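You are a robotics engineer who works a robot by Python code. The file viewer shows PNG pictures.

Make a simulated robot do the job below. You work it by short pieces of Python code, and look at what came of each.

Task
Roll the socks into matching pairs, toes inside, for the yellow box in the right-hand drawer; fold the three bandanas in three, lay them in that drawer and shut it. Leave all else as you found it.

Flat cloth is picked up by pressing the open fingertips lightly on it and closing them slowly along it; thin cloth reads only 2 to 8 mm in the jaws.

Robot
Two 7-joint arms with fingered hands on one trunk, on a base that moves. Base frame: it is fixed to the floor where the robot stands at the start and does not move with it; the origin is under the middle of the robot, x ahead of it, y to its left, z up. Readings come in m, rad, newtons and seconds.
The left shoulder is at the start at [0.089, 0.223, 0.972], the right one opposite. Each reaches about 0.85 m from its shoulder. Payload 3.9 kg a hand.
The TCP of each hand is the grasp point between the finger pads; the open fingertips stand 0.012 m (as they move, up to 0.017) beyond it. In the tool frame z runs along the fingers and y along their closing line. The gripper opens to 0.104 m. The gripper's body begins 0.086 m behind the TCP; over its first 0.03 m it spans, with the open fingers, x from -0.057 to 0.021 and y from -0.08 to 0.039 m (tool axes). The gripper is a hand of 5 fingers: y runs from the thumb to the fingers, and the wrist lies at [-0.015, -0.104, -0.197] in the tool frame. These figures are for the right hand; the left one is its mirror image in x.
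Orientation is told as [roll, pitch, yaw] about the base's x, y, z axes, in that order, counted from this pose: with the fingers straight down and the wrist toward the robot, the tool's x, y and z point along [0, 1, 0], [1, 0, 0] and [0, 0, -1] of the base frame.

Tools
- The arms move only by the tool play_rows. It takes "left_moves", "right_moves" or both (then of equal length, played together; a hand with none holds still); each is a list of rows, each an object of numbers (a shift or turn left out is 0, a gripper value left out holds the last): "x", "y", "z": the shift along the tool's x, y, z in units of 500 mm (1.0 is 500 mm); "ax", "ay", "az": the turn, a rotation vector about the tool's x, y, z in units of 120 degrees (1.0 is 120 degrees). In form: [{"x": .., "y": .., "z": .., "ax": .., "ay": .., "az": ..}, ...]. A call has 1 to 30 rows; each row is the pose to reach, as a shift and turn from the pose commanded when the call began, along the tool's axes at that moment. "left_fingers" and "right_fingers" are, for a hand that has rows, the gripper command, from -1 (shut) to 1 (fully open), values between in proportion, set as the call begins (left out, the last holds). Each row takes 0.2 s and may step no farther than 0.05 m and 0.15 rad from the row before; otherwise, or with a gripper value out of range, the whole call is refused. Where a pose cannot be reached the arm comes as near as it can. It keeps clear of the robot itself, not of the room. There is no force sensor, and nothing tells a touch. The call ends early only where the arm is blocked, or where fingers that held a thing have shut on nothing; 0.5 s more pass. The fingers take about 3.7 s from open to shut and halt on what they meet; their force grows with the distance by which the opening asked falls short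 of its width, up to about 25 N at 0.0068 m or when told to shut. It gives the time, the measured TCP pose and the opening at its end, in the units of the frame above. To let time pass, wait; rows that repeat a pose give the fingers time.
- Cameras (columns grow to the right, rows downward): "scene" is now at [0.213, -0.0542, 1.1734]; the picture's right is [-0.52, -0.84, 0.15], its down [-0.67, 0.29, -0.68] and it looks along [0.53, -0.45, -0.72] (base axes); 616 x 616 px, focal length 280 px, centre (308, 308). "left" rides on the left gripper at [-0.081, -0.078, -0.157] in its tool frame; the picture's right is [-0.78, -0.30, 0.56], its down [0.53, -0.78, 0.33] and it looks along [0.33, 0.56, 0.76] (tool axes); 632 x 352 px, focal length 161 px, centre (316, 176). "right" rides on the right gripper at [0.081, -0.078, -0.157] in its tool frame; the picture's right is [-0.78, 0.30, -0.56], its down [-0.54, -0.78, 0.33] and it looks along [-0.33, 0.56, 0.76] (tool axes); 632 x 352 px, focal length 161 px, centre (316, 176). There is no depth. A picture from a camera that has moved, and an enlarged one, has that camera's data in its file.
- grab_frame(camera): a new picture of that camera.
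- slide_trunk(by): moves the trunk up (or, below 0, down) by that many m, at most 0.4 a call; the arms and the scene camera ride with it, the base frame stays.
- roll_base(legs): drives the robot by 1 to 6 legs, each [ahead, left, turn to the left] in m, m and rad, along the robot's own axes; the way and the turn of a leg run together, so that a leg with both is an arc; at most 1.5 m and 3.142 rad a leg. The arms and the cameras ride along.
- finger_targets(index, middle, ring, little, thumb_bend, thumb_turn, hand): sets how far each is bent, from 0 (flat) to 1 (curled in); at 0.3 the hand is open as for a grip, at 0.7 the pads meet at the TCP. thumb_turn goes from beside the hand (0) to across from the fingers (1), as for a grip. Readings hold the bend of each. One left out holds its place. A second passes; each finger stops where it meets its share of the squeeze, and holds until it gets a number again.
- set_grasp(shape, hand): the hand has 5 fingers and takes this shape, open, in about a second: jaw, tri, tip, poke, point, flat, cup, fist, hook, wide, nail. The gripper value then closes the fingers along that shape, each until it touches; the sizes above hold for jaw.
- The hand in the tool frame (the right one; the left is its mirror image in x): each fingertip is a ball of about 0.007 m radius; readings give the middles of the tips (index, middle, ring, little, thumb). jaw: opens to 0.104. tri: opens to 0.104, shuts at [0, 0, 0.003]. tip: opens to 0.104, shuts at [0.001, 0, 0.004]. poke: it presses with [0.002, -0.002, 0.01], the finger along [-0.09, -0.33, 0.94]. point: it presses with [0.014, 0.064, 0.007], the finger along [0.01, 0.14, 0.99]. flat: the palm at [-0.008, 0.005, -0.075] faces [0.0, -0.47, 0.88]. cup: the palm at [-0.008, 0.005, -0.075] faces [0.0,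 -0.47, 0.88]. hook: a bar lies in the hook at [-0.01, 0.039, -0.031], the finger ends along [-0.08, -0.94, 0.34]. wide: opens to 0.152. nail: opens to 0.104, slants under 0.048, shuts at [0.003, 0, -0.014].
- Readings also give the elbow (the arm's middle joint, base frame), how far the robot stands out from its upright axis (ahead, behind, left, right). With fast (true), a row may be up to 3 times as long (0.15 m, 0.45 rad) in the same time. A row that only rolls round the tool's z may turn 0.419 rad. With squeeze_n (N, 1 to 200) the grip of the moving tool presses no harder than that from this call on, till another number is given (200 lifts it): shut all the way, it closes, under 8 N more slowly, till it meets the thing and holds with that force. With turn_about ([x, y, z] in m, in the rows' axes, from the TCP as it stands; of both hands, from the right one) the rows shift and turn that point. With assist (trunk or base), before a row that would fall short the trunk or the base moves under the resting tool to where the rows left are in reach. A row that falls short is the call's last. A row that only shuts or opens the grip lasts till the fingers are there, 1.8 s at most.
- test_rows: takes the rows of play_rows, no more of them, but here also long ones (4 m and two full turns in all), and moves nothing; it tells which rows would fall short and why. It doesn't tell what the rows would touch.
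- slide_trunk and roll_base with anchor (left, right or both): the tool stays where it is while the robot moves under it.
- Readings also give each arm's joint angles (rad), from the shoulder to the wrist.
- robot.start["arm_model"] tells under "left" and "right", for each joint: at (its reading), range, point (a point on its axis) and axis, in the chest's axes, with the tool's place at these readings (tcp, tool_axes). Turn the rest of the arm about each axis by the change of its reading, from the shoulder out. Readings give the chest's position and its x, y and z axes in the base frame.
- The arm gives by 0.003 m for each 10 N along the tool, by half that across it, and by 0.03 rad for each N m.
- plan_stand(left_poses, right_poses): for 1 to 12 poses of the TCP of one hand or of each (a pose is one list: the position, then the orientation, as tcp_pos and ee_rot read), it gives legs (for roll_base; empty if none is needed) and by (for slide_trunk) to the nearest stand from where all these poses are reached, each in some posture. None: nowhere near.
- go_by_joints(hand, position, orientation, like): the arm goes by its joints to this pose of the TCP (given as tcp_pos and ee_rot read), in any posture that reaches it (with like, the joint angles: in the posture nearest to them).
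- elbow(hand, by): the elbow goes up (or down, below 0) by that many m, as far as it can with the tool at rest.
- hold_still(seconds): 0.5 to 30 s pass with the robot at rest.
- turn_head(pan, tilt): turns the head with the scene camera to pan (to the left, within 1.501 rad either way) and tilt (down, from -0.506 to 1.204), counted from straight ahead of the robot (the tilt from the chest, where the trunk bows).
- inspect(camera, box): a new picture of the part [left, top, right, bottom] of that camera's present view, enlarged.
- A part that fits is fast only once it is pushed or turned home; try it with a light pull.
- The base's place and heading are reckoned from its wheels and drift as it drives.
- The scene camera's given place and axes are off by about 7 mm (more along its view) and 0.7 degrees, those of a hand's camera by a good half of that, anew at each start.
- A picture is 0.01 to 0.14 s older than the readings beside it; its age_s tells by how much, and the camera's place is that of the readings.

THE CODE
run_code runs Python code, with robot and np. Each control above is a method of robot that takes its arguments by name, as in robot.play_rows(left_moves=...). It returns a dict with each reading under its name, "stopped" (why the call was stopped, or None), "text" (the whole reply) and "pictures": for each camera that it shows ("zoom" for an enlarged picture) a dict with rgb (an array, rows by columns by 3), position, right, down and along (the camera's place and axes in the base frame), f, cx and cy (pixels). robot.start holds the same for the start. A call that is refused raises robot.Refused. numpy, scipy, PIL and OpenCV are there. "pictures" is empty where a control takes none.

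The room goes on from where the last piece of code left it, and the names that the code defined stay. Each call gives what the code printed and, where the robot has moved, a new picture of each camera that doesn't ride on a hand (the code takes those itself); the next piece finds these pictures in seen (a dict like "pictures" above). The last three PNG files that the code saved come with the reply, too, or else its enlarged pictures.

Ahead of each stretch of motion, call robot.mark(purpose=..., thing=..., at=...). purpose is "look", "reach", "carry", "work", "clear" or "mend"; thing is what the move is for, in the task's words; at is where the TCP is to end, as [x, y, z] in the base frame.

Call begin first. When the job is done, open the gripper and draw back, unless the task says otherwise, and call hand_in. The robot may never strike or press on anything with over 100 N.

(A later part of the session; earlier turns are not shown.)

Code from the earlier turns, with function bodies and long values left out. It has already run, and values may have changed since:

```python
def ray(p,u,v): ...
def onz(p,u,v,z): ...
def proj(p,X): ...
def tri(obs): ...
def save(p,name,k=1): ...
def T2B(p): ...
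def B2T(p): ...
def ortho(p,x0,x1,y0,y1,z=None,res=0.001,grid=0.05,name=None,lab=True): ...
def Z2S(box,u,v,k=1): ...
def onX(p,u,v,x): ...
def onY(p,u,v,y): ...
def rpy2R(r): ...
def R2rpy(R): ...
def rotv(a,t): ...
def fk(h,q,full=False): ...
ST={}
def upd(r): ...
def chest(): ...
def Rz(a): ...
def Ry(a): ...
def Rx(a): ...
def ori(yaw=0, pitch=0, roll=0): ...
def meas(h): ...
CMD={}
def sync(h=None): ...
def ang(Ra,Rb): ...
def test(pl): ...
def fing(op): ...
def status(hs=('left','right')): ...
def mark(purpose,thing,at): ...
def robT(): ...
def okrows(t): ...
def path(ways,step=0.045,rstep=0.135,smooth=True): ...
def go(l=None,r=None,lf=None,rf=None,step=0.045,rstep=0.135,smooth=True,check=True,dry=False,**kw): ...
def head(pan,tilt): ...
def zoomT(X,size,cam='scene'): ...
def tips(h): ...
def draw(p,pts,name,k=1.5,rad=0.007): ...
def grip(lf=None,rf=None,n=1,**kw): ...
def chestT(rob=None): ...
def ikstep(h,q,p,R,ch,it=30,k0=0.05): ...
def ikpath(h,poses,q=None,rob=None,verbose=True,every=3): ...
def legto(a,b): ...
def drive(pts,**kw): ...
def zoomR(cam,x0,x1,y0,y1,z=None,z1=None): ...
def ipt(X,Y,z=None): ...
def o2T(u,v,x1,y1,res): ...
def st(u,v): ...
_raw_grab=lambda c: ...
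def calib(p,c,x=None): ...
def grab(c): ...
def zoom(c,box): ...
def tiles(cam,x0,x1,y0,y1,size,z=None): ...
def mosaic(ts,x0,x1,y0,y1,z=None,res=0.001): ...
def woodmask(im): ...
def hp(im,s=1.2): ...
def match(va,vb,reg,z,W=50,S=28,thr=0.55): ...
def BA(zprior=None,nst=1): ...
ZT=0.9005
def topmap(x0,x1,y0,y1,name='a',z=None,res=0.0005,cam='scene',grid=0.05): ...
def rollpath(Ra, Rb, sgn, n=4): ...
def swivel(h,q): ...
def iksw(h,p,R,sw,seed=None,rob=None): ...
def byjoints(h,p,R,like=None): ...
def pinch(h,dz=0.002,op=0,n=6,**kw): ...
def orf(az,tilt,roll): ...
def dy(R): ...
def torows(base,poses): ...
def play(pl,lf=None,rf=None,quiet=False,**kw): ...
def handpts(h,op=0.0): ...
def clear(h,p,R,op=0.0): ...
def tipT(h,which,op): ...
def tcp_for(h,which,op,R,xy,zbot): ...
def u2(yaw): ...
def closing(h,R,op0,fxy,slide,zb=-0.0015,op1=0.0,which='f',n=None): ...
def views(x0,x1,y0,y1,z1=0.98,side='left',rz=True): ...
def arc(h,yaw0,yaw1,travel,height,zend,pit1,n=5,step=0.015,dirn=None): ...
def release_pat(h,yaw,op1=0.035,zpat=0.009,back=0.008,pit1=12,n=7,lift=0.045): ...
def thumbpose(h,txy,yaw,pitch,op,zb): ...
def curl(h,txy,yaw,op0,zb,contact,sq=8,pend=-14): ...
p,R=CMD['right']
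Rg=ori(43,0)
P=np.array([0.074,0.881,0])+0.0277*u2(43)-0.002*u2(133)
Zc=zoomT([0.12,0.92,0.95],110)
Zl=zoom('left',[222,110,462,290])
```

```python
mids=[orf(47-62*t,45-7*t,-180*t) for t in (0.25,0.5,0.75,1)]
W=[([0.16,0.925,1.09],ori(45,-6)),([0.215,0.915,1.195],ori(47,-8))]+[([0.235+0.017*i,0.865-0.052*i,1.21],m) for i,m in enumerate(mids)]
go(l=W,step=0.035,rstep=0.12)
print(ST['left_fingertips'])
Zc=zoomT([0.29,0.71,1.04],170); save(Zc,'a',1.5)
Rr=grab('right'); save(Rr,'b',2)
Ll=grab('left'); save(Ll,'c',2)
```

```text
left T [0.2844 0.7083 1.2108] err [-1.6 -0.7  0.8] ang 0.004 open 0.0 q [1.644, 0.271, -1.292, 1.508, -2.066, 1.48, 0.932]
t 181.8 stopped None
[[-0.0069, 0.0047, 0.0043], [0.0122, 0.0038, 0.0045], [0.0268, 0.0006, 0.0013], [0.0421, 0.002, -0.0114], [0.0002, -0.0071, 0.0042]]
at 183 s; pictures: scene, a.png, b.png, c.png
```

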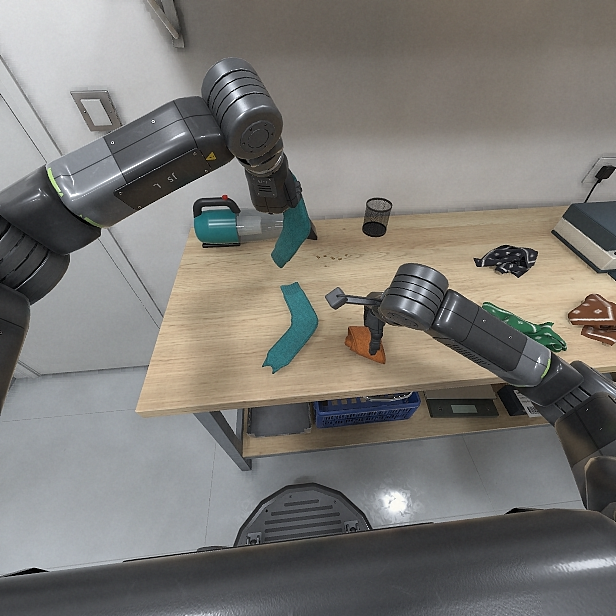

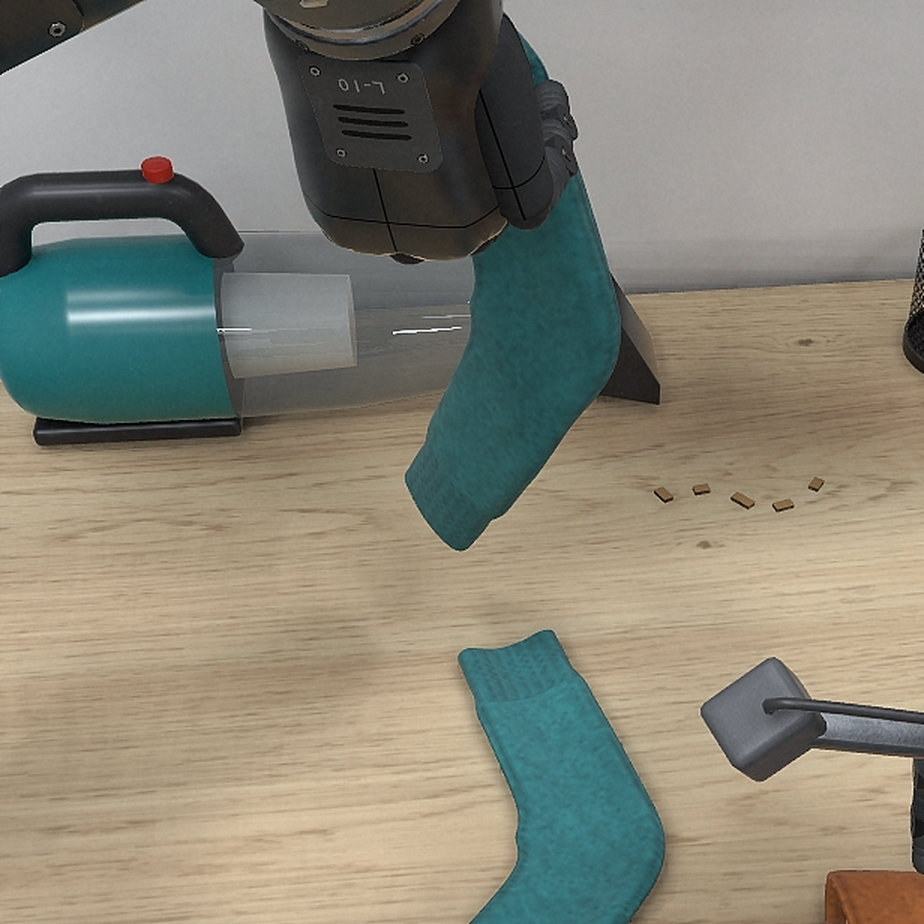

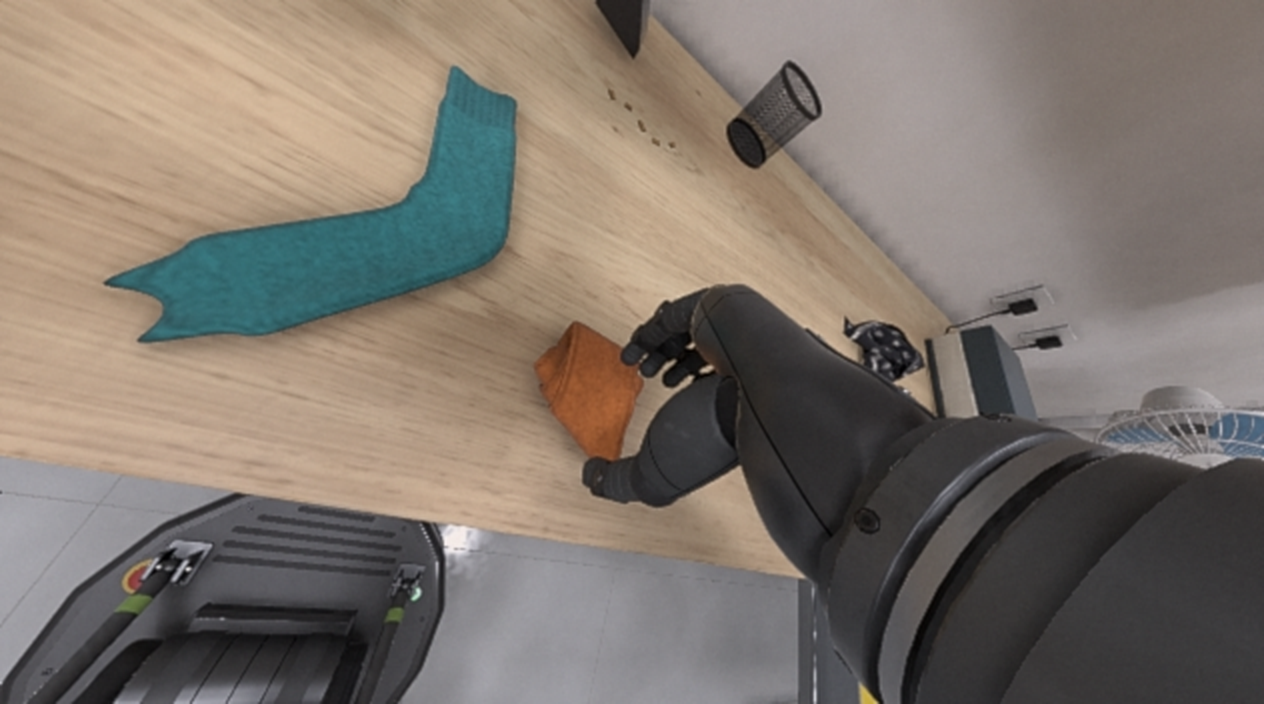

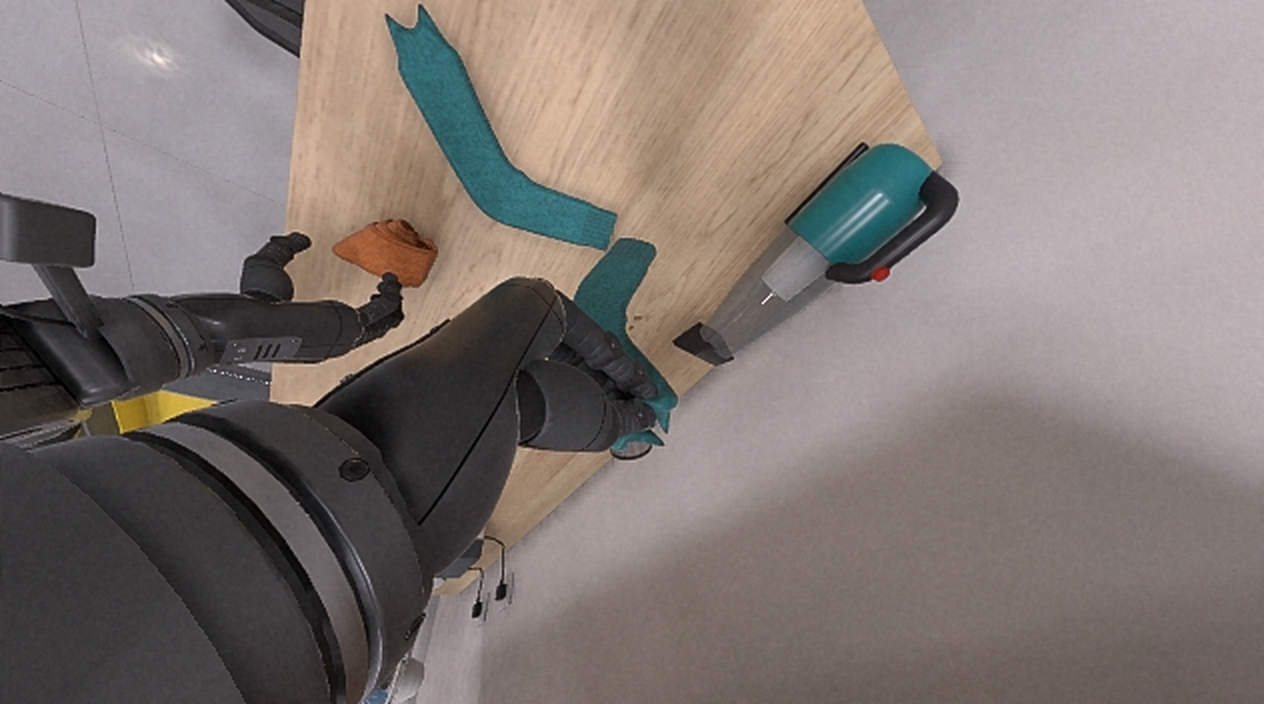

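```python
Zl=zoom('left',[270,95,370,175]); save(Zl,'b',2)
for nm,a_,b_ in [('cuff hi',(405,478),(656,246)),('cuff lo',(462,549),(619,239))]:
    X,e=tri([(Zc,a_[0]/1.5,a_[1]/1.5),(Ll,b_[0]/2,b_[1]/2)]); print(nm,B2T(X),np.round(e,4))
print([onX(Zc,618/1.5,345/1.5,x) for x in (0.27,0.29,0.31)],[onX(Zc,470/1.5,320/1.5,x) for x in (0.29,0.31)])
print([onX(Zc,462/1.5,549/1.5,x) for x in (0.29,0.3,0.31)],[onX(Zc,405/1.5,478/1.5,x) for x in (0.29,0.3,0.31)])
print([proj(Zl,T2B(onX(Zc,462/1.5,549/1.5,x)))*2 for x in (0.29,0.3,0.31)],[proj(Zl,T2B(onX(Zc,405/1.5,478/1.5,x)))*2 for x in (0.29,0.3,0.31,0.32)])
```

```text
cuff hi [0.3297 0.7401 1.0028] [0.0006 0.0006]
cuff lo [0.2992 0.7174 0.9821] [0.0022 0.0022]
[array([0.27  , 0.6456, 1.1083]), array([0.29  , 0.6434, 1.0949]), array([0.31  , 0.6413, 1.0816])] [array([0.29  , 0.7032, 1.1107]), array([0.31  , 0.7032, 1.0979])]
[array([0.29  , 0.7153, 0.9914]), array([0.3   , 0.7155, 0.9828]), array([0.31  , 0.7158, 0.9742])] [array([0.29  , 0.737 , 1.0341]), array([0.3   , 0.7377, 1.0263]), array([0.31  , 0.7383, 1.0185])]
[array([506.8551, 227.7447]), array([536.7187, 233.2076]), array([564.8053, 238.3454])] [array([582.2138, 228.7611]), array([614.9837, 234.9393]), array([645.7011, 240.7305]), array([674.5529, 246.17  ])]
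at 183 s; pictures: b.png
```

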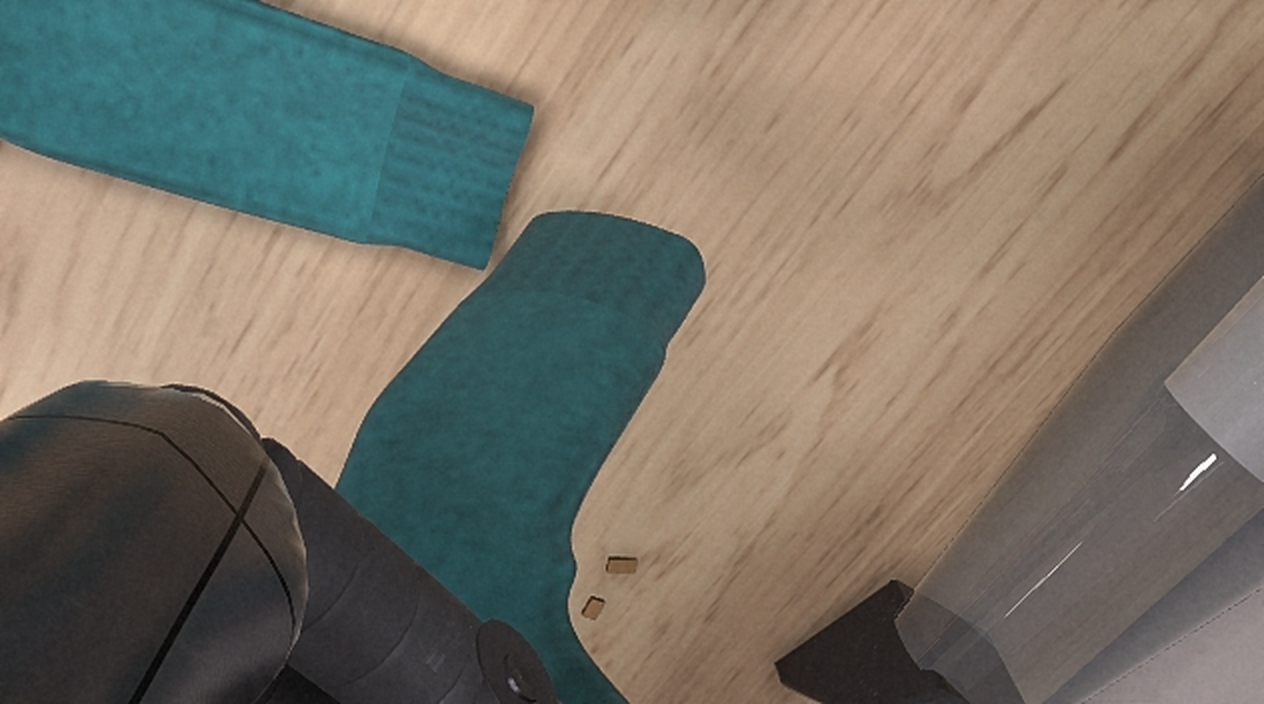

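```python
Ra=orf(-2,38,-180)
W=[([0.302,0.668,1.165],Ra,0.025),([0.303,0.667,1.135],Ra,0.015),([0.262,0.673,1.103],Ra,0.02),([0.21,0.684,1.057],orf(-8,38,-180),0.02),([0.16,0.697,1.005],orf(-16,38,-180),0.02)]
go(l=W,rstep=0.1)
Zs=topmap(0.02,0.36,0.58,0.82,z=ZT+0.008,res=0.0004)
Zr=zoomR('right',0.03,0.34,0.62,0.78,z1=0.98); save(Zr,'b',2)
Ll=grab('left'); save(Ll,'c',2)
```

```text
left T [0.1587 0.6962 1.0055] err [-1.3 -0.8  0.5] ang 0.003 open 0.0 q [1.34, 0.346, -1.613, 1.981, -2.48, 1.431, 1.426]
t 187.2 stopped None
at 187 s; pictures: scene, a.png, b.png, c.png
```

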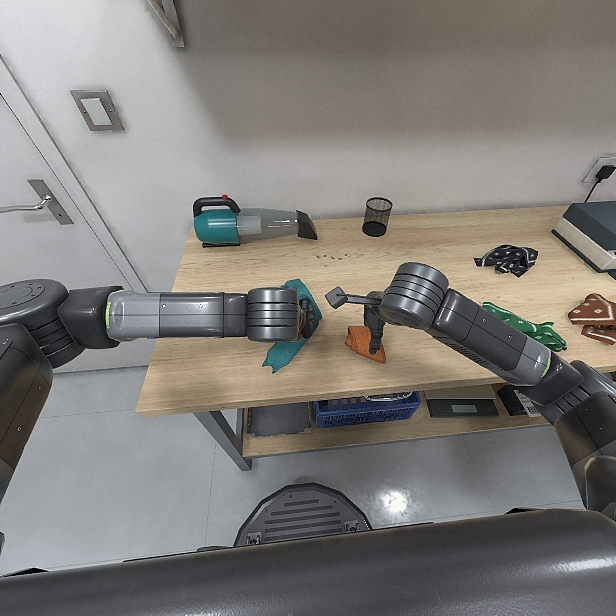

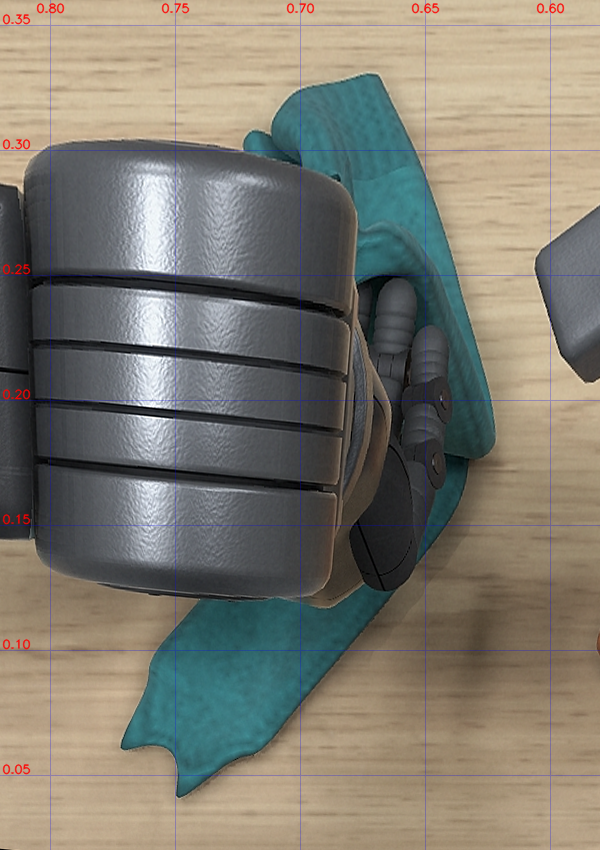

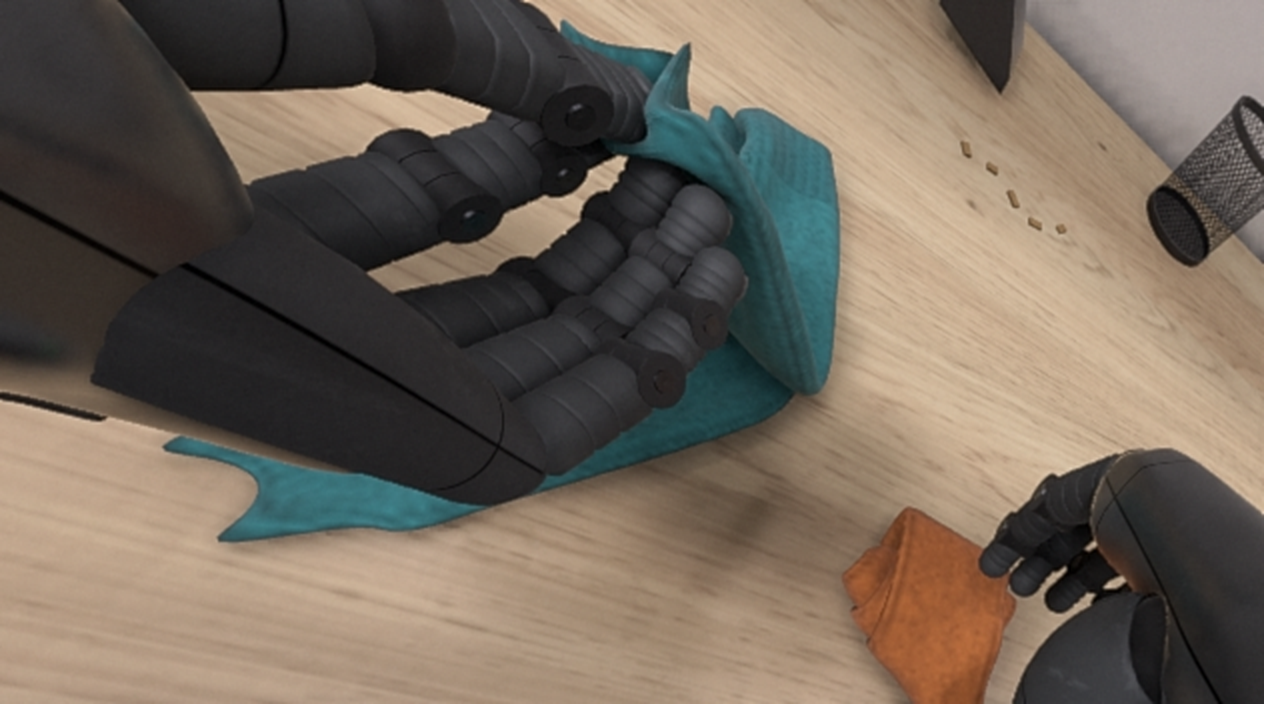

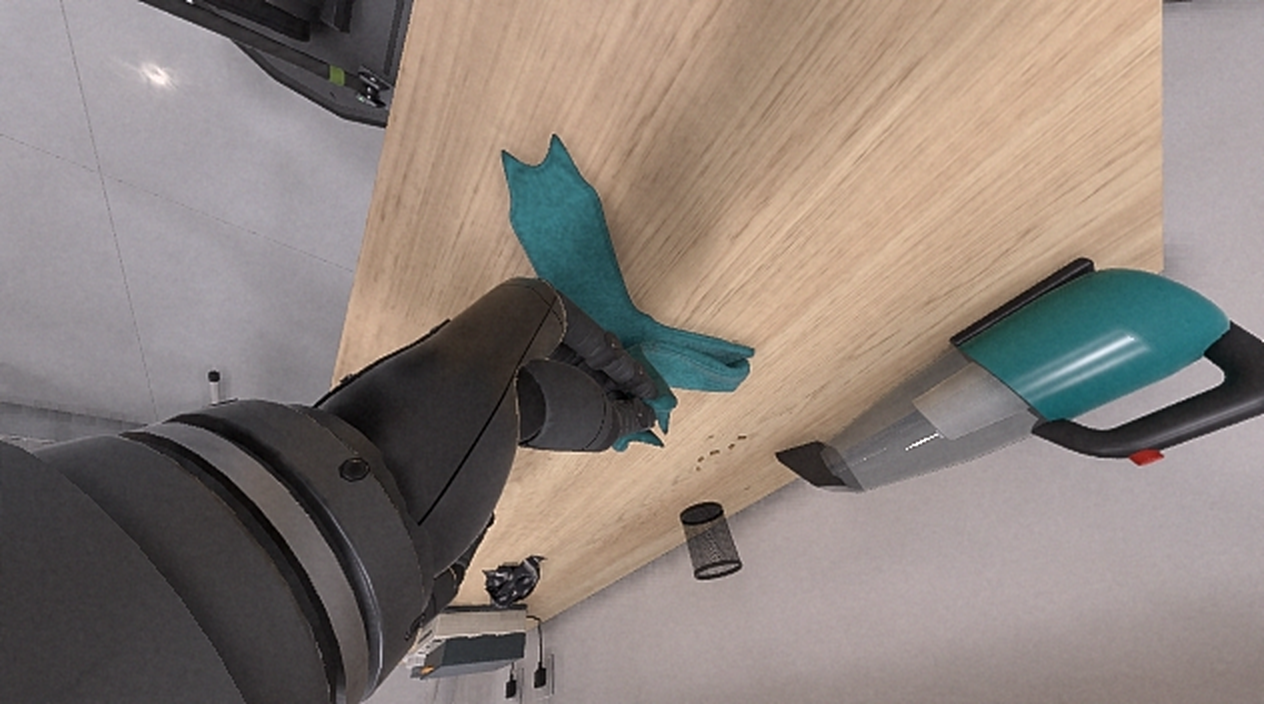

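```python
for t in (36,25,15): print(t,clear('left',[0.09,0.733,0.935],orf(-36,t,-180)),clear('left',[0.09,0.733,0.935],orf(-36,t,-180),0.02))
Re=orf(-36,22,-180)
W=[([0.125,0.712,0.968],orf(-26,30,-180),0.018),([0.092,0.733,0.938],Re,0.012)]
go(l=W,rstep=0.1)
Zs=topmap(0.02,0.36,0.58,0.82,z=ZT+0.008,res=0.0004)
Zr=zoomR('right',0.03,0.34,0.62,0.78,z1=0.98); save(Zr,'b',2)
Ll=grab('left'); save(Ll,'c',2)
```

```text
36 (0.0097, 5) (0.003, 5)
25 (0.0165, 5) (0.0091, 0)
15 (0.0179, 0) (0.01, 0)
left T [0.0911 0.7321 0.9389] err [-0.9 -0.9  0.9] ang 0.005 open 0.0 q [1.312, 0.541, -1.682, 2.096, -2.22, 1.258, 1.03]
t 189.4 stopped None
at 189 s; pictures: scene, a.png, b.png, c.png
```

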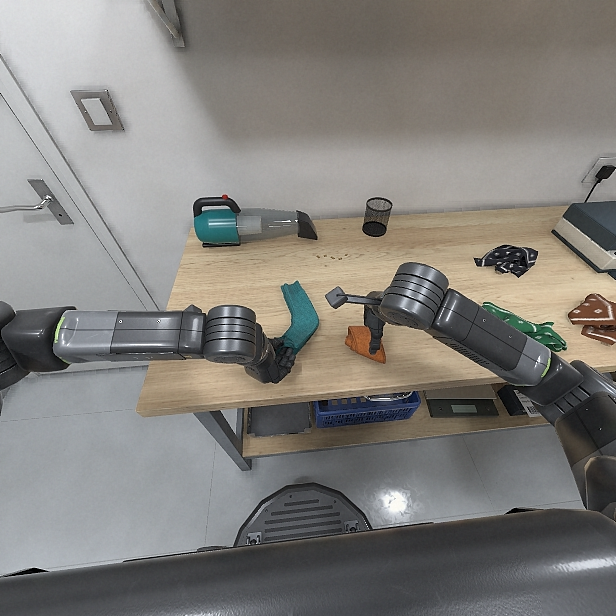

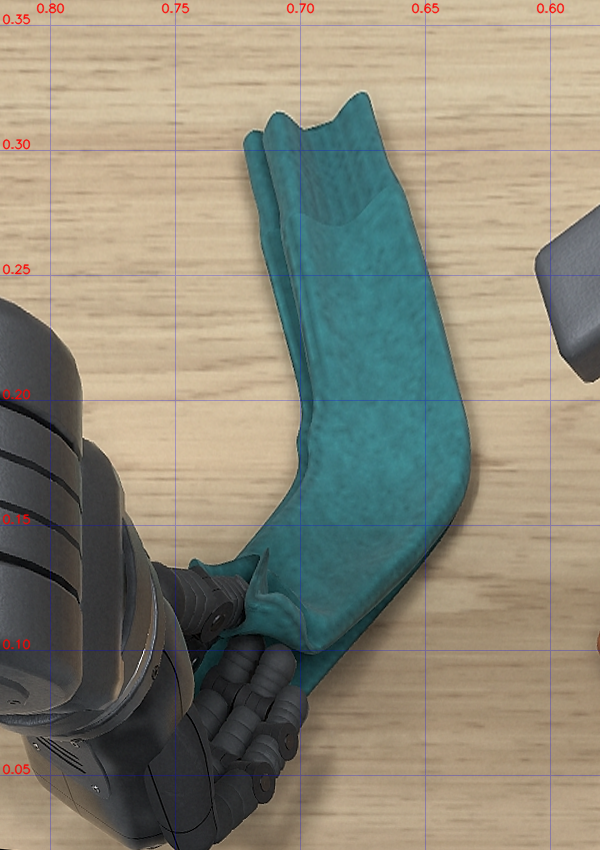

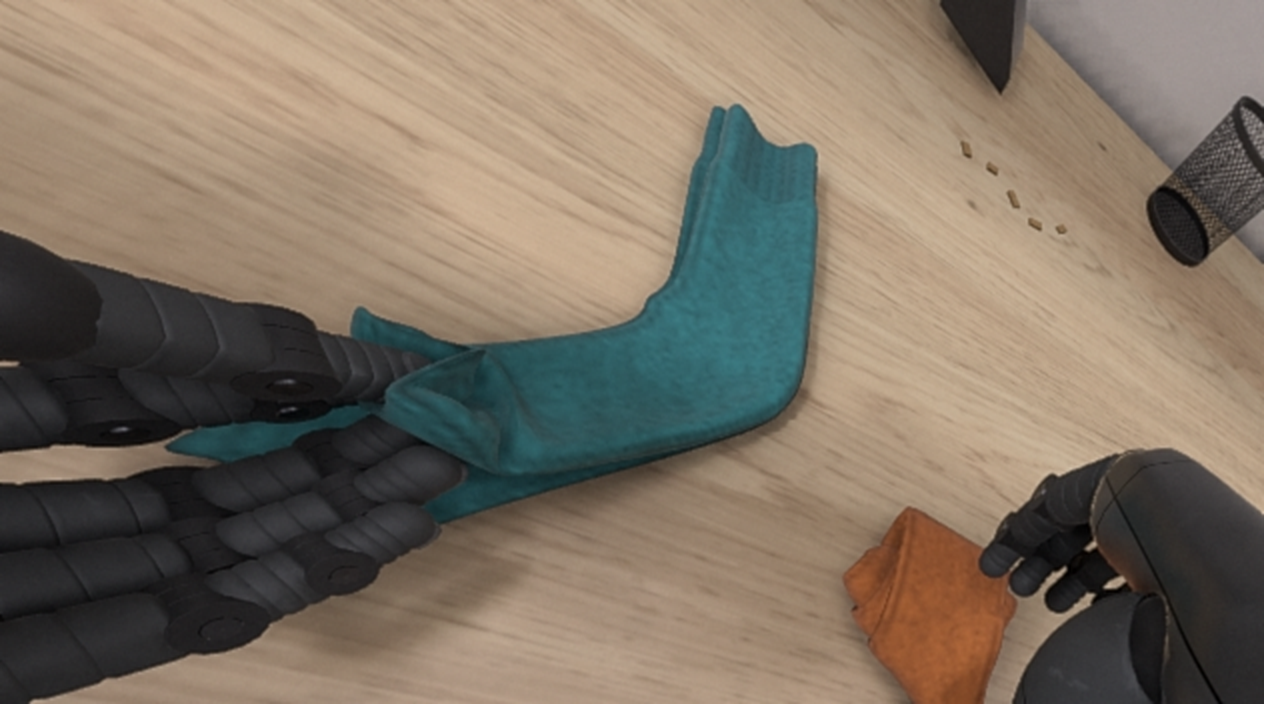

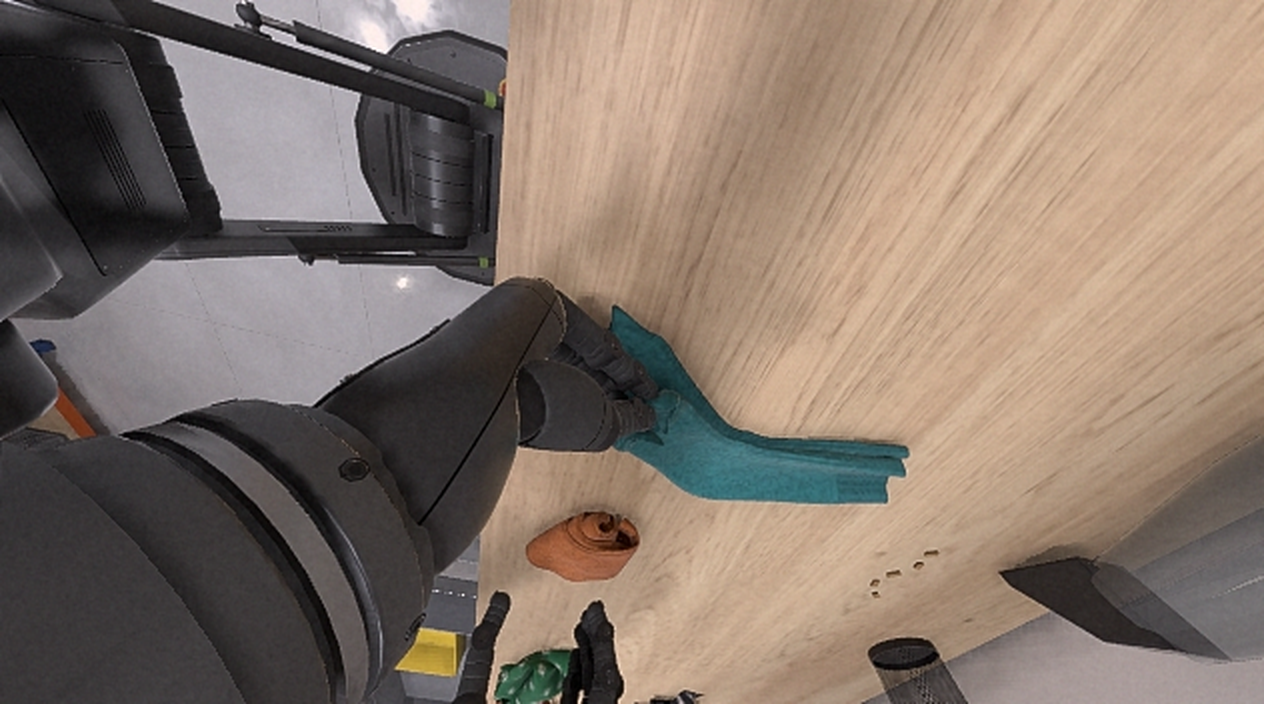

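```python
mark('clear','teal sock',[0.02,0.79,0.97])
grip(lf=0.018)
p,R=CMD['left']
go(l=[(p-0.03*u2(-36)+[0,0,0.002],R,0.012),(p-0.075*u2(-36)+[0,0,0.03],orf(-30,30,-150),0.03)],rstep=0.12)
Zs=topmap(-0.02,0.36,0.58,0.82,z=ZT+0.008,res=0.0004)
Zr=zoomR('right',0.02,0.2,0.64,0.79,z1=0.96); save(Zr,'b',2)
Ll=grab('left'); save(Ll,'c',2)
```

```text
left T [0.091  0.7328 0.9388] err [-1.  -0.2  0.8] ang 0.005 open 0.0192 q [1.312, 0.543, -1.682, 2.098, -2.22, 1.258, 1.03]
t 190.4 stopped None
left T [0.0306 0.776  0.9687] err [-0.7 -1.1  0.7] ang 0.006 open 0.0192 q [1.374, 0.757, -1.833, 2.442, -2.491, 1.276, 0.798]
t 193.0 stopped None
at 193 s; pictures: scene, a.png, b.png, c.png
```

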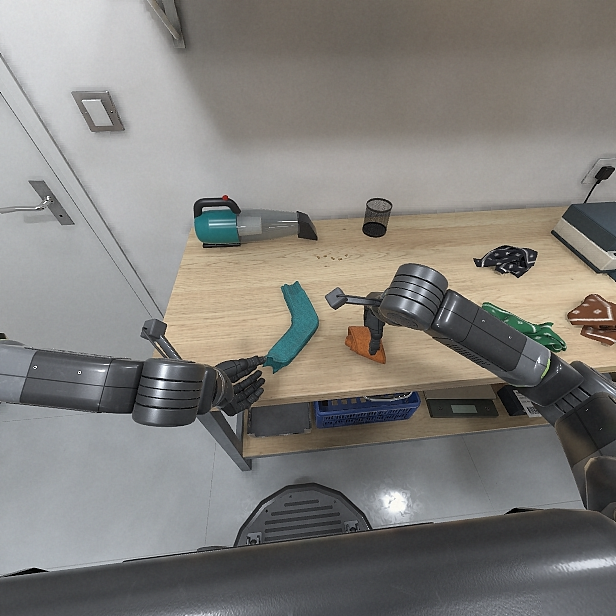

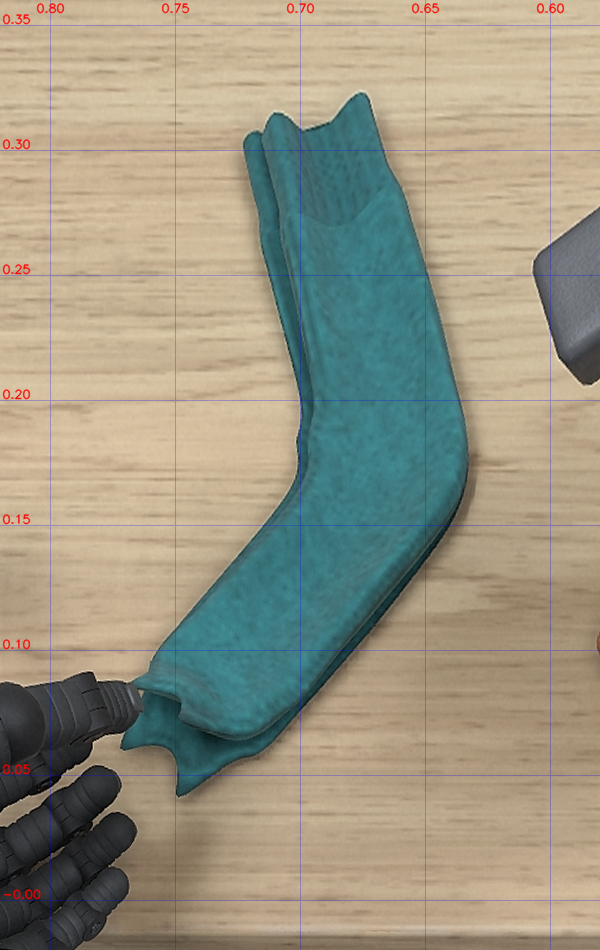

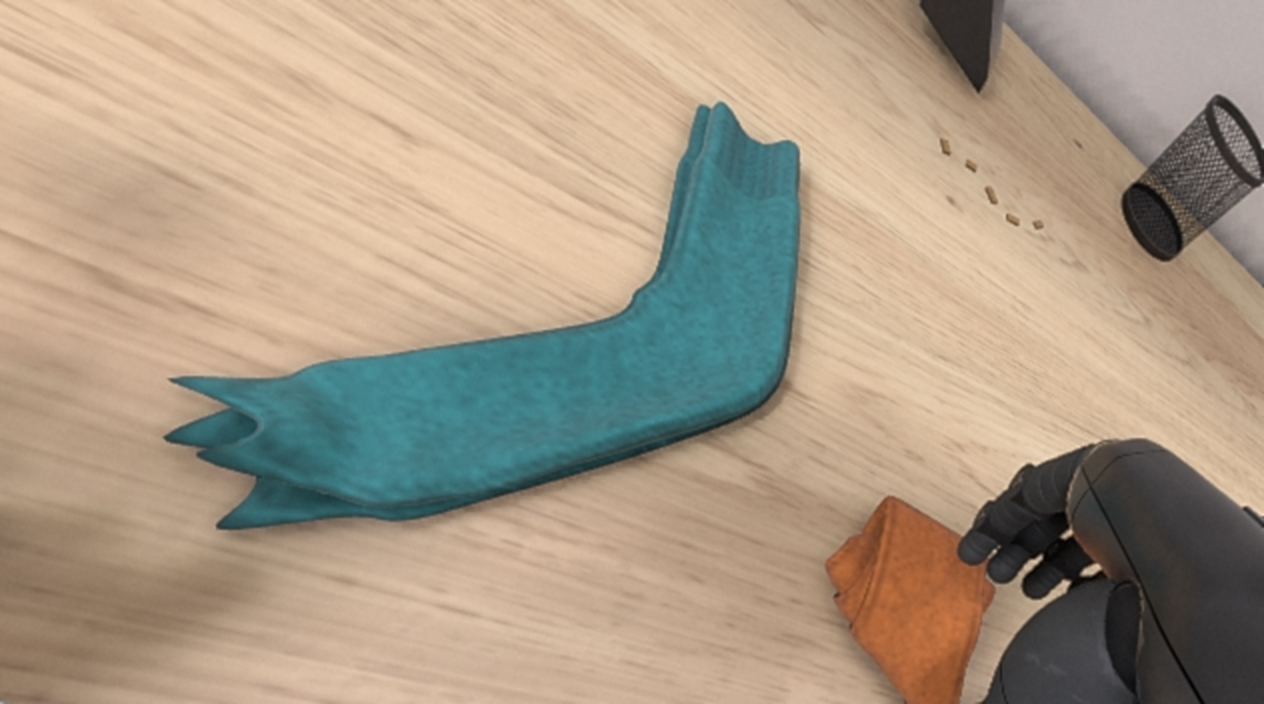

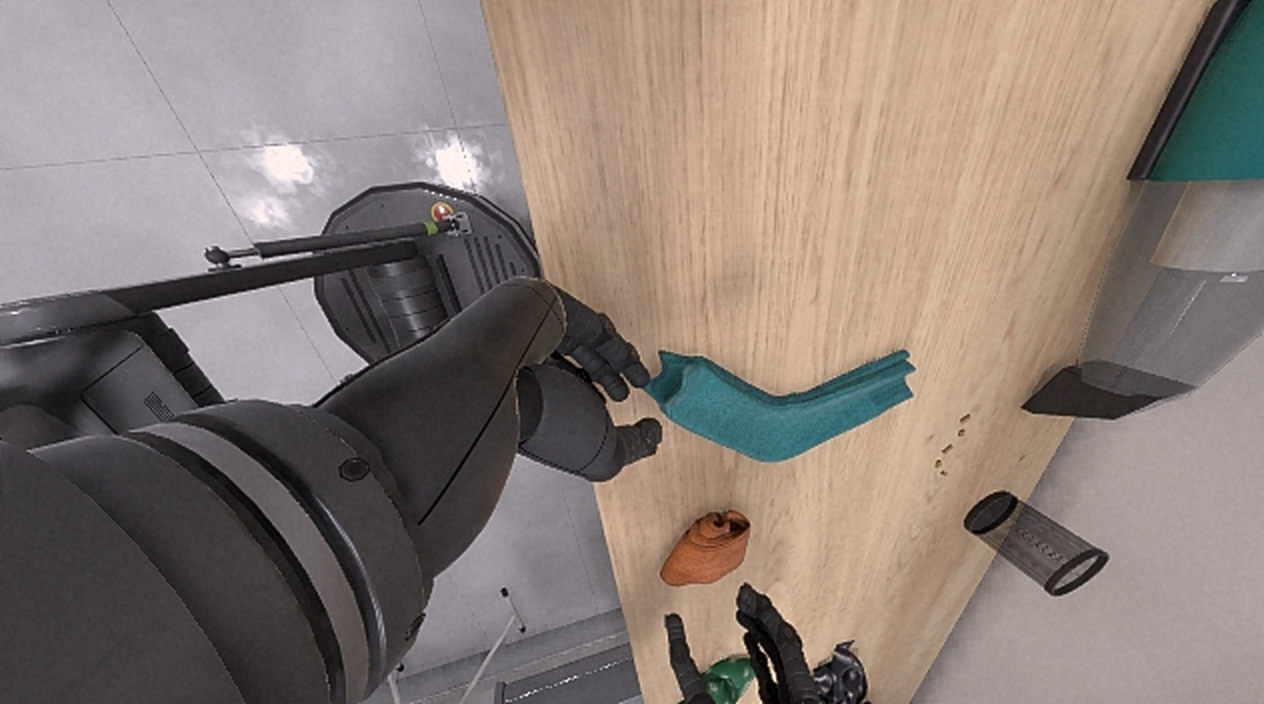

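```python
def fpose(h,fxy,yaw,pitch,op,zb):
    R=ori(yaw,pitch); return (tcp_for(h,'f',op,R,fxy,zb),R)
yaw=-32; OP=0.04
f0=np.array([0.086,0.7345]); f1=np.array([0.022,0.749]); f2=np.array([-0.014,0.757])
a=fpose('left',f0,yaw,9,OP,0.0015); b=fpose('left',f1,yaw,9,OP,0.0015); c=fpose('left',(f1+f2)/2,yaw,-14,OP,0.002); d_=fpose('left',f2,yaw,-38,OP,0.003)
W=[([0.045,0.775,0.985],orf(-30,30,-95)),([0.06,0.76,0.98],orf(-31,28,-40)),(a[0]+[0,0,0.04],a[1]),(a[0]+[0,0,0.012],a[1],0.02),(a[0],a[1],0.007),(b[0],b[1],0.012),(c[0],c[1],0.01),(d_[0],d_[1],0.01)]
e=fpose('left',f2,yaw,-38,0.003,0.003)
W2=[(e[0],e[1]),(e[0]+[0.01,-0.005,0.025],ori(yaw,0)),(e[0]+[0.06,-0.035,0.02],ori(yaw,55)),([0.10,0.73,0.935],ori(-10,55)),([0.16,0.75,0.94],ori(12,55))]
pl=path({'left':W+W2}); print(len(pl['left']),ikpath('left',pl['left'],every=6)[1])
go(l=W+W2,dry=True)
```

```text
0 [0.033 0.777 0.972] [ 1.4   0.77 -1.84  2.43 -2.46  1.25  0.65] err 0.000 0.000 elbow [-0.06  1.15  1.2 ] d 0.26
6 [0.045 0.775 0.985] [ 1.52  0.81 -1.84  2.35 -2.31  1.15 -0.26] err 0.000 0.000 elbow [-0.07  1.16  1.23] d 0.28
12 [0.058 0.764 0.982] [ 1.6   0.71 -1.83  2.19 -2.15  1.1  -1.13] err 0.000 0.000 elbow [-0.05  1.14  1.25] d 0.32
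18 [0.062 0.748 0.966] [ 1.62  0.55 -1.86  2.09 -2.13  1.09 -1.87] err 0.000 0.000 elbow [-0.02  1.09  1.25] d 0.35
24 [0.039 0.752 0.919] [ 1.47  0.55 -1.87  2.12 -2.31  1.12 -1.92] err 0.000 0.000 elbow [-0.02  1.1   1.21] d 0.34
30 [-0.018  0.766  0.911] [ 0.84  0.77 -1.54  2.44 -2.83  1.28 -1.99] err 0.036 0.177 elbow [-0.12  1.15  1.08] d 0.25
36 [-0.018  0.758  0.925] [-0.26  0.31 -0.51  2.48 -2.83  1.06 -2.97] err 0.052 0.302 elbow [-0.37  1.03  0.94] d 0.24
42 [-0.     0.743  0.933] [ 1.18  0.46 -1.46  2.07 -2.13  1.54 -2.13] err 0.000 0.000 elbow [-0.03  1.07  1.13] d 0.36
48 [0.073 0.727 0.932] [ 1.44  0.12 -1.73  1.18 -1.42  1.59 -2.41] err 0.000 0.000 elbow [0.02 0.96 1.2 ] d 0.55
52 [0.16 0.75 0.94] [ 1.45  0.13 -1.74  0.82 -1.29  1.55 -2.26] err 0.000 0.000 elbow [0.02 0.96 1.2 ] d 0.59
53 0.15544292276749605
53 rows: ['left hand would fall short: row 18, 19, 20, 21, 22 (row 18: joint 5 at its end (1 is at the shoulder); short by 0.004 m and 0.087 rad; another posture of the arm reaches the last pose; with assist the robot looks for a place from which the rows are in reach)']
at 193 s; pictures: scene
```

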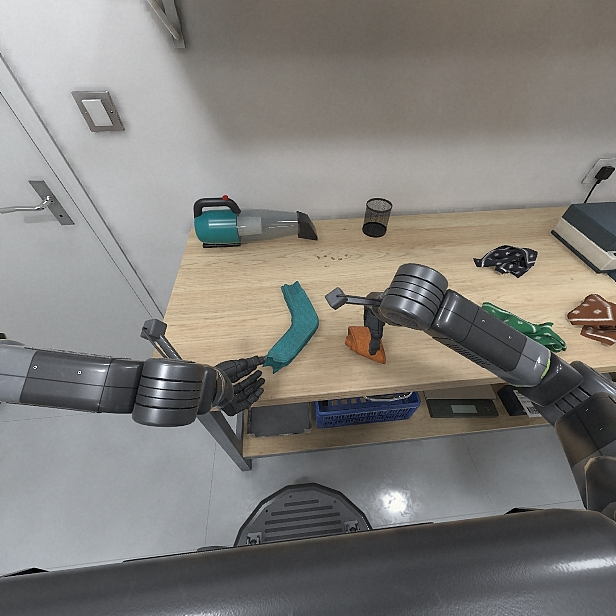

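```python
def jsim(h,q0,q1,n=11,op=0.04):
    cp,cR=chestT(); out=[]
    for t in np.linspace(0,1,n):
        q=np.array(q0)*(1-t)+np.array(q1)*t; P,Rt=fk(h,q); p=cp+cR@P; R=cR@Rt
        o='right' if h=='left' else 'left'; po,Ro=meas(o); A=handpts(h,op); B=handpts(o,ST[o+'_opening'])
        dd=np.linalg.norm((p+A[:,:3]@R.T)[:,None]-(po+B[:,:3]@Ro.T)[None],axis=2)-A[:,3][:,None]-B[:,3][None]
        out.append((round(t,1),p.round(3),clear(h,p,R,op)[0],round(dd.min(),3)))
    return out
pre=(a[0]+[0,0,0.06],a[1])
for sw in (45,65):
    q1,err=iksw('left',pre[0],pre[1],sw,seed=[0.8,0.6,-1,2.1,0.5,-1.3,1.0]); print(sw,q1.round(2),err)
    for o in jsim('left',ST['left_joint angles'],q1): print('  ',o)
    pl={'left':path({'left':W+W2})['left'][18:]}; print(ikpath('left',pl['left'],q=q1,every=5)[1])
```

```text
45 [ 0.78  0.36 -0.87  2.09  0.67 -1.77  0.6 ] 9.551638098020359e-11
   (np.float64(0.0), array([0.03 , 0.777, 0.969]), 0.0291, np.float64(0.156))
   (np.float64(0.1), array([-0.031,  0.706,  0.974]), 0.0378, np.float64(0.123))
   (np.float64(0.2), array([-0.076,  0.644,  1.023]), 0.0831, np.float64(0.088))
   (np.float64(0.3), array([-0.084,  0.601,  1.099]), 0.1325, np.float64(0.048))
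   (np.float64(0.4), array([-0.049,  0.584,  1.175]), 0.1453, np.float64(-0.002))
   (np.float64(0.5), array([0.018, 0.592, 1.222]), 0.1682, np.float64(-0.001))
   (np.float64(0.6), array([0.094, 0.62 , 1.223]), 0.1919, np.float64(0.034))
   (np.float64(0.7), array([0.151, 0.656, 1.177]), 0.2087, np.float64(0.034))
   (np.float64(0.8), array([0.165, 0.691, 1.102]), 0.1725, np.float64(0.025))
   (np.float64(0.9), array([0.132, 0.72 , 1.027]), 0.1064, np.float64(0.026))
   (np.float64(1.0), array([0.062, 0.747, 0.979]), 0.0613, np.float64(0.038))
0 [0.062 0.748 0.966] [ 0.79  0.41 -0.93  2.09  0.68 -1.7   0.74] err 0.000 0.000 elbow [-0.08  1.06  1.04] d 0.35
5 [0.05  0.75  0.919] [ 0.83  0.5  -1.14  2.08  0.66 -1.52  0.75] err 0.000 0.000 elbow [-0.08  1.08  1.05] d 0.35
10 [-0.006  0.763  0.919] [ 0.83  0.62 -1.29  2.31  0.56 -1.49  0.94] err 0.000 0.000 elbow [-0.1   1.12  1.06] d 0.29
15 [-0.035  0.768  0.899] [ 0.29  0.89 -1.38  2.39 -0.71 -0.92  1.31] err 0.000 0.000 elbow [-0.24  1.18  1.03] d 0.27
20 [-0.016  0.757  0.934] [ 0.68  0.69 -1.28  2.45  0.23 -1.4   0.97] err 0.000 0.000 elbow [-0.14  1.13  1.04] d 0.25
25 [0.006 0.737 0.932] [ 1.18  0.39 -1.43  1.93  1.12 -1.61  0.93] err 0.000 0.000 elbow [-0.02  1.04  1.13] d 0.39
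30 [0.073 0.727 0.932] [ 1.43  0.12 -1.72  1.18  1.71 -1.6   0.73] err 0.000 0.000 elbow [0.02 0.96 1.19] d 0.55
34 [0.16 0.75 0.94] [ 1.44  0.13 -1.71  0.82  1.83 -1.56  0.88] err 0.000 0.000 elbow [0.02 0.96 1.2 ] d 0.59
3.928946103216098e-06
65 [ 1.05  0.51 -1.19  2.09  0.85 -1.56  0.83] 3.8690229427158156e-10
   (np.float64(0.0), array([0.03 , 0.777, 0.969]), 0.0291, np.float64(0.156))
   (np.float64(0.1), array([-0.029,  0.721,  0.966]), 0.03, np.float64(0.135))
   (np.float64(0.2), array([-0.072,  0.667,  1.001]), 0.066, np.float64(0.106))
   (np.float64(0.3), array([-0.083,  0.625,  1.062]), 0.1217, np.float64(0.069))
   (np.float64(0.4), array([-0.055,  0.6  ,  1.125]), 0.1295, np.float64(0.024))
   (np.float64(0.5), array([0.003, 0.596, 1.167]), 0.1497, np.float64(-0.02))
   (np.float64(0.6), array([0.071, 0.611, 1.173]), 0.1744, np.float64(0.008))
   (np.float64(0.7), array([0.125, 0.64 , 1.14 ]), 0.1958, np.float64(0.024))
   (np.float64(0.8), array([0.144, 0.675, 1.081]), 0.1529, np.float64(0.045))
   (np.float64(0.9), array([0.121, 0.711, 1.02 ]), 0.0995, np.float64(0.036))
   (np.float64(1.0), array([0.062, 0.747, 0.979]), 0.0613, np.float64(0.038))
0 [0.062 0.748 0.966] [ 1.03  0.53 -1.2   2.09  0.82 -1.52  0.93] err 0.000 0.000 elbow [-0.05  1.09  1.1 ] d 0.35
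5 [0.05  0.75  0.919] [ 1.    0.55 -1.34  2.08  0.73 -1.41  0.88] err 0.000 0.000 elbow [-0.06  1.1   1.09] d 0.35
10 [-0.006  0.763  0.919] [ 0.97  0.65 -1.43  2.31  0.59 -1.43  1.04] err 0.000 0.000 elbow [-0.08  1.12  1.09] d 0.29
15 [-0.035  0.768  0.899] [ 0.44  0.9  -1.55  2.39 -0.73 -0.99  1.41] err 0.000 0.000 elbow [-0.21  1.18  1.05] d 0.27
20 [-0.016  0.757  0.934] [ 0.8   0.71 -1.4   2.45  0.24 -1.38  1.07] err 0.000 0.000 elbow [-0.12  1.14  1.06] d 0.25
25 [0.006 0.737 0.932] [ 1.21  0.39 -1.47  1.93  1.15 -1.58  0.95] err 0.000 0.000 elbow [-0.02  1.05  1.14] d 0.39
30 [0.073 0.727 0.932] [ 1.43  0.12 -1.72  1.18  1.71 -1.59  0.73] err 0.000 0.000 elbow [0.02 0.96 1.2 ] d 0.55
34 [0.16 0.75 0.94] [ 1.45  0.13 -1.72  0.82  1.83 -1.56  0.88] err 0.000 0.000 elbow [0.02 0.96 1.2 ] d 0.59
3.962030717986865e-06
at 193 s; pictures: none, as the robot has not moved
```

```python
Rg=ori(3,0); P=np.array([0.093,0.535,0.9125])
mark('reach','orange roll',P)
go(r=[(P+[-0.004,0.002,0.05],ori(-2,2),0.006),(P+[0,0,0.03],Rg,0.008),(P,Rg,0.008)],rf=0.1)
print(B2T(tips('right')))
play({'right':[(P,Rg)]*12},rf=0.03,squeeze_n=6)
print(ST['right_fingertips'])
Zl=zoomR('left',0.04,0.16,0.48,0.6,z1=0.96); save(Zl,'b',2)
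Zr=zoom('right',[170,110,410,290]); save(Zr,'c',1.6)
Zc=zoomR('scene',0.04,0.16,0.46,0.6,z1=0.96); save(Zc,'a',1.4)
```

```text
right T [0.0941 0.5345 0.9122] err [ 1.1 -0.5 -0.3] ang 0.006 open 0.0972 q [0.578, 0.815, -0.881, 2.175, 0.44, -1.438, 0.979]
t 195.5 stopped None
[[0.1502 0.543  0.9091]
 [0.1518 0.5259 0.9081]
 [0.153  0.509  0.912 ]
 [0.1525 0.4941 0.9302]
 [0.0364 0.5313 0.9101]]
right T [0.0933 0.5342 0.9126] err [ 0.3 -0.8  0.1] ang 0.006 open 0.0246 q [0.578, 0.817, -0.88, 2.178, 0.442, -1.438, 0.979]
t 199.1 stopped None
[[0.0068, 0.0189, 0.0038], [-0.011, 0.0175, 0.0039], [-0.0278, 0.0132, 0.0], [-0.0425, 0.0141, -0.0119], [-0.0003, -0.0195, 0.0023]]
at 199 s; pictures: scene, b.png, c.png, a.png
```

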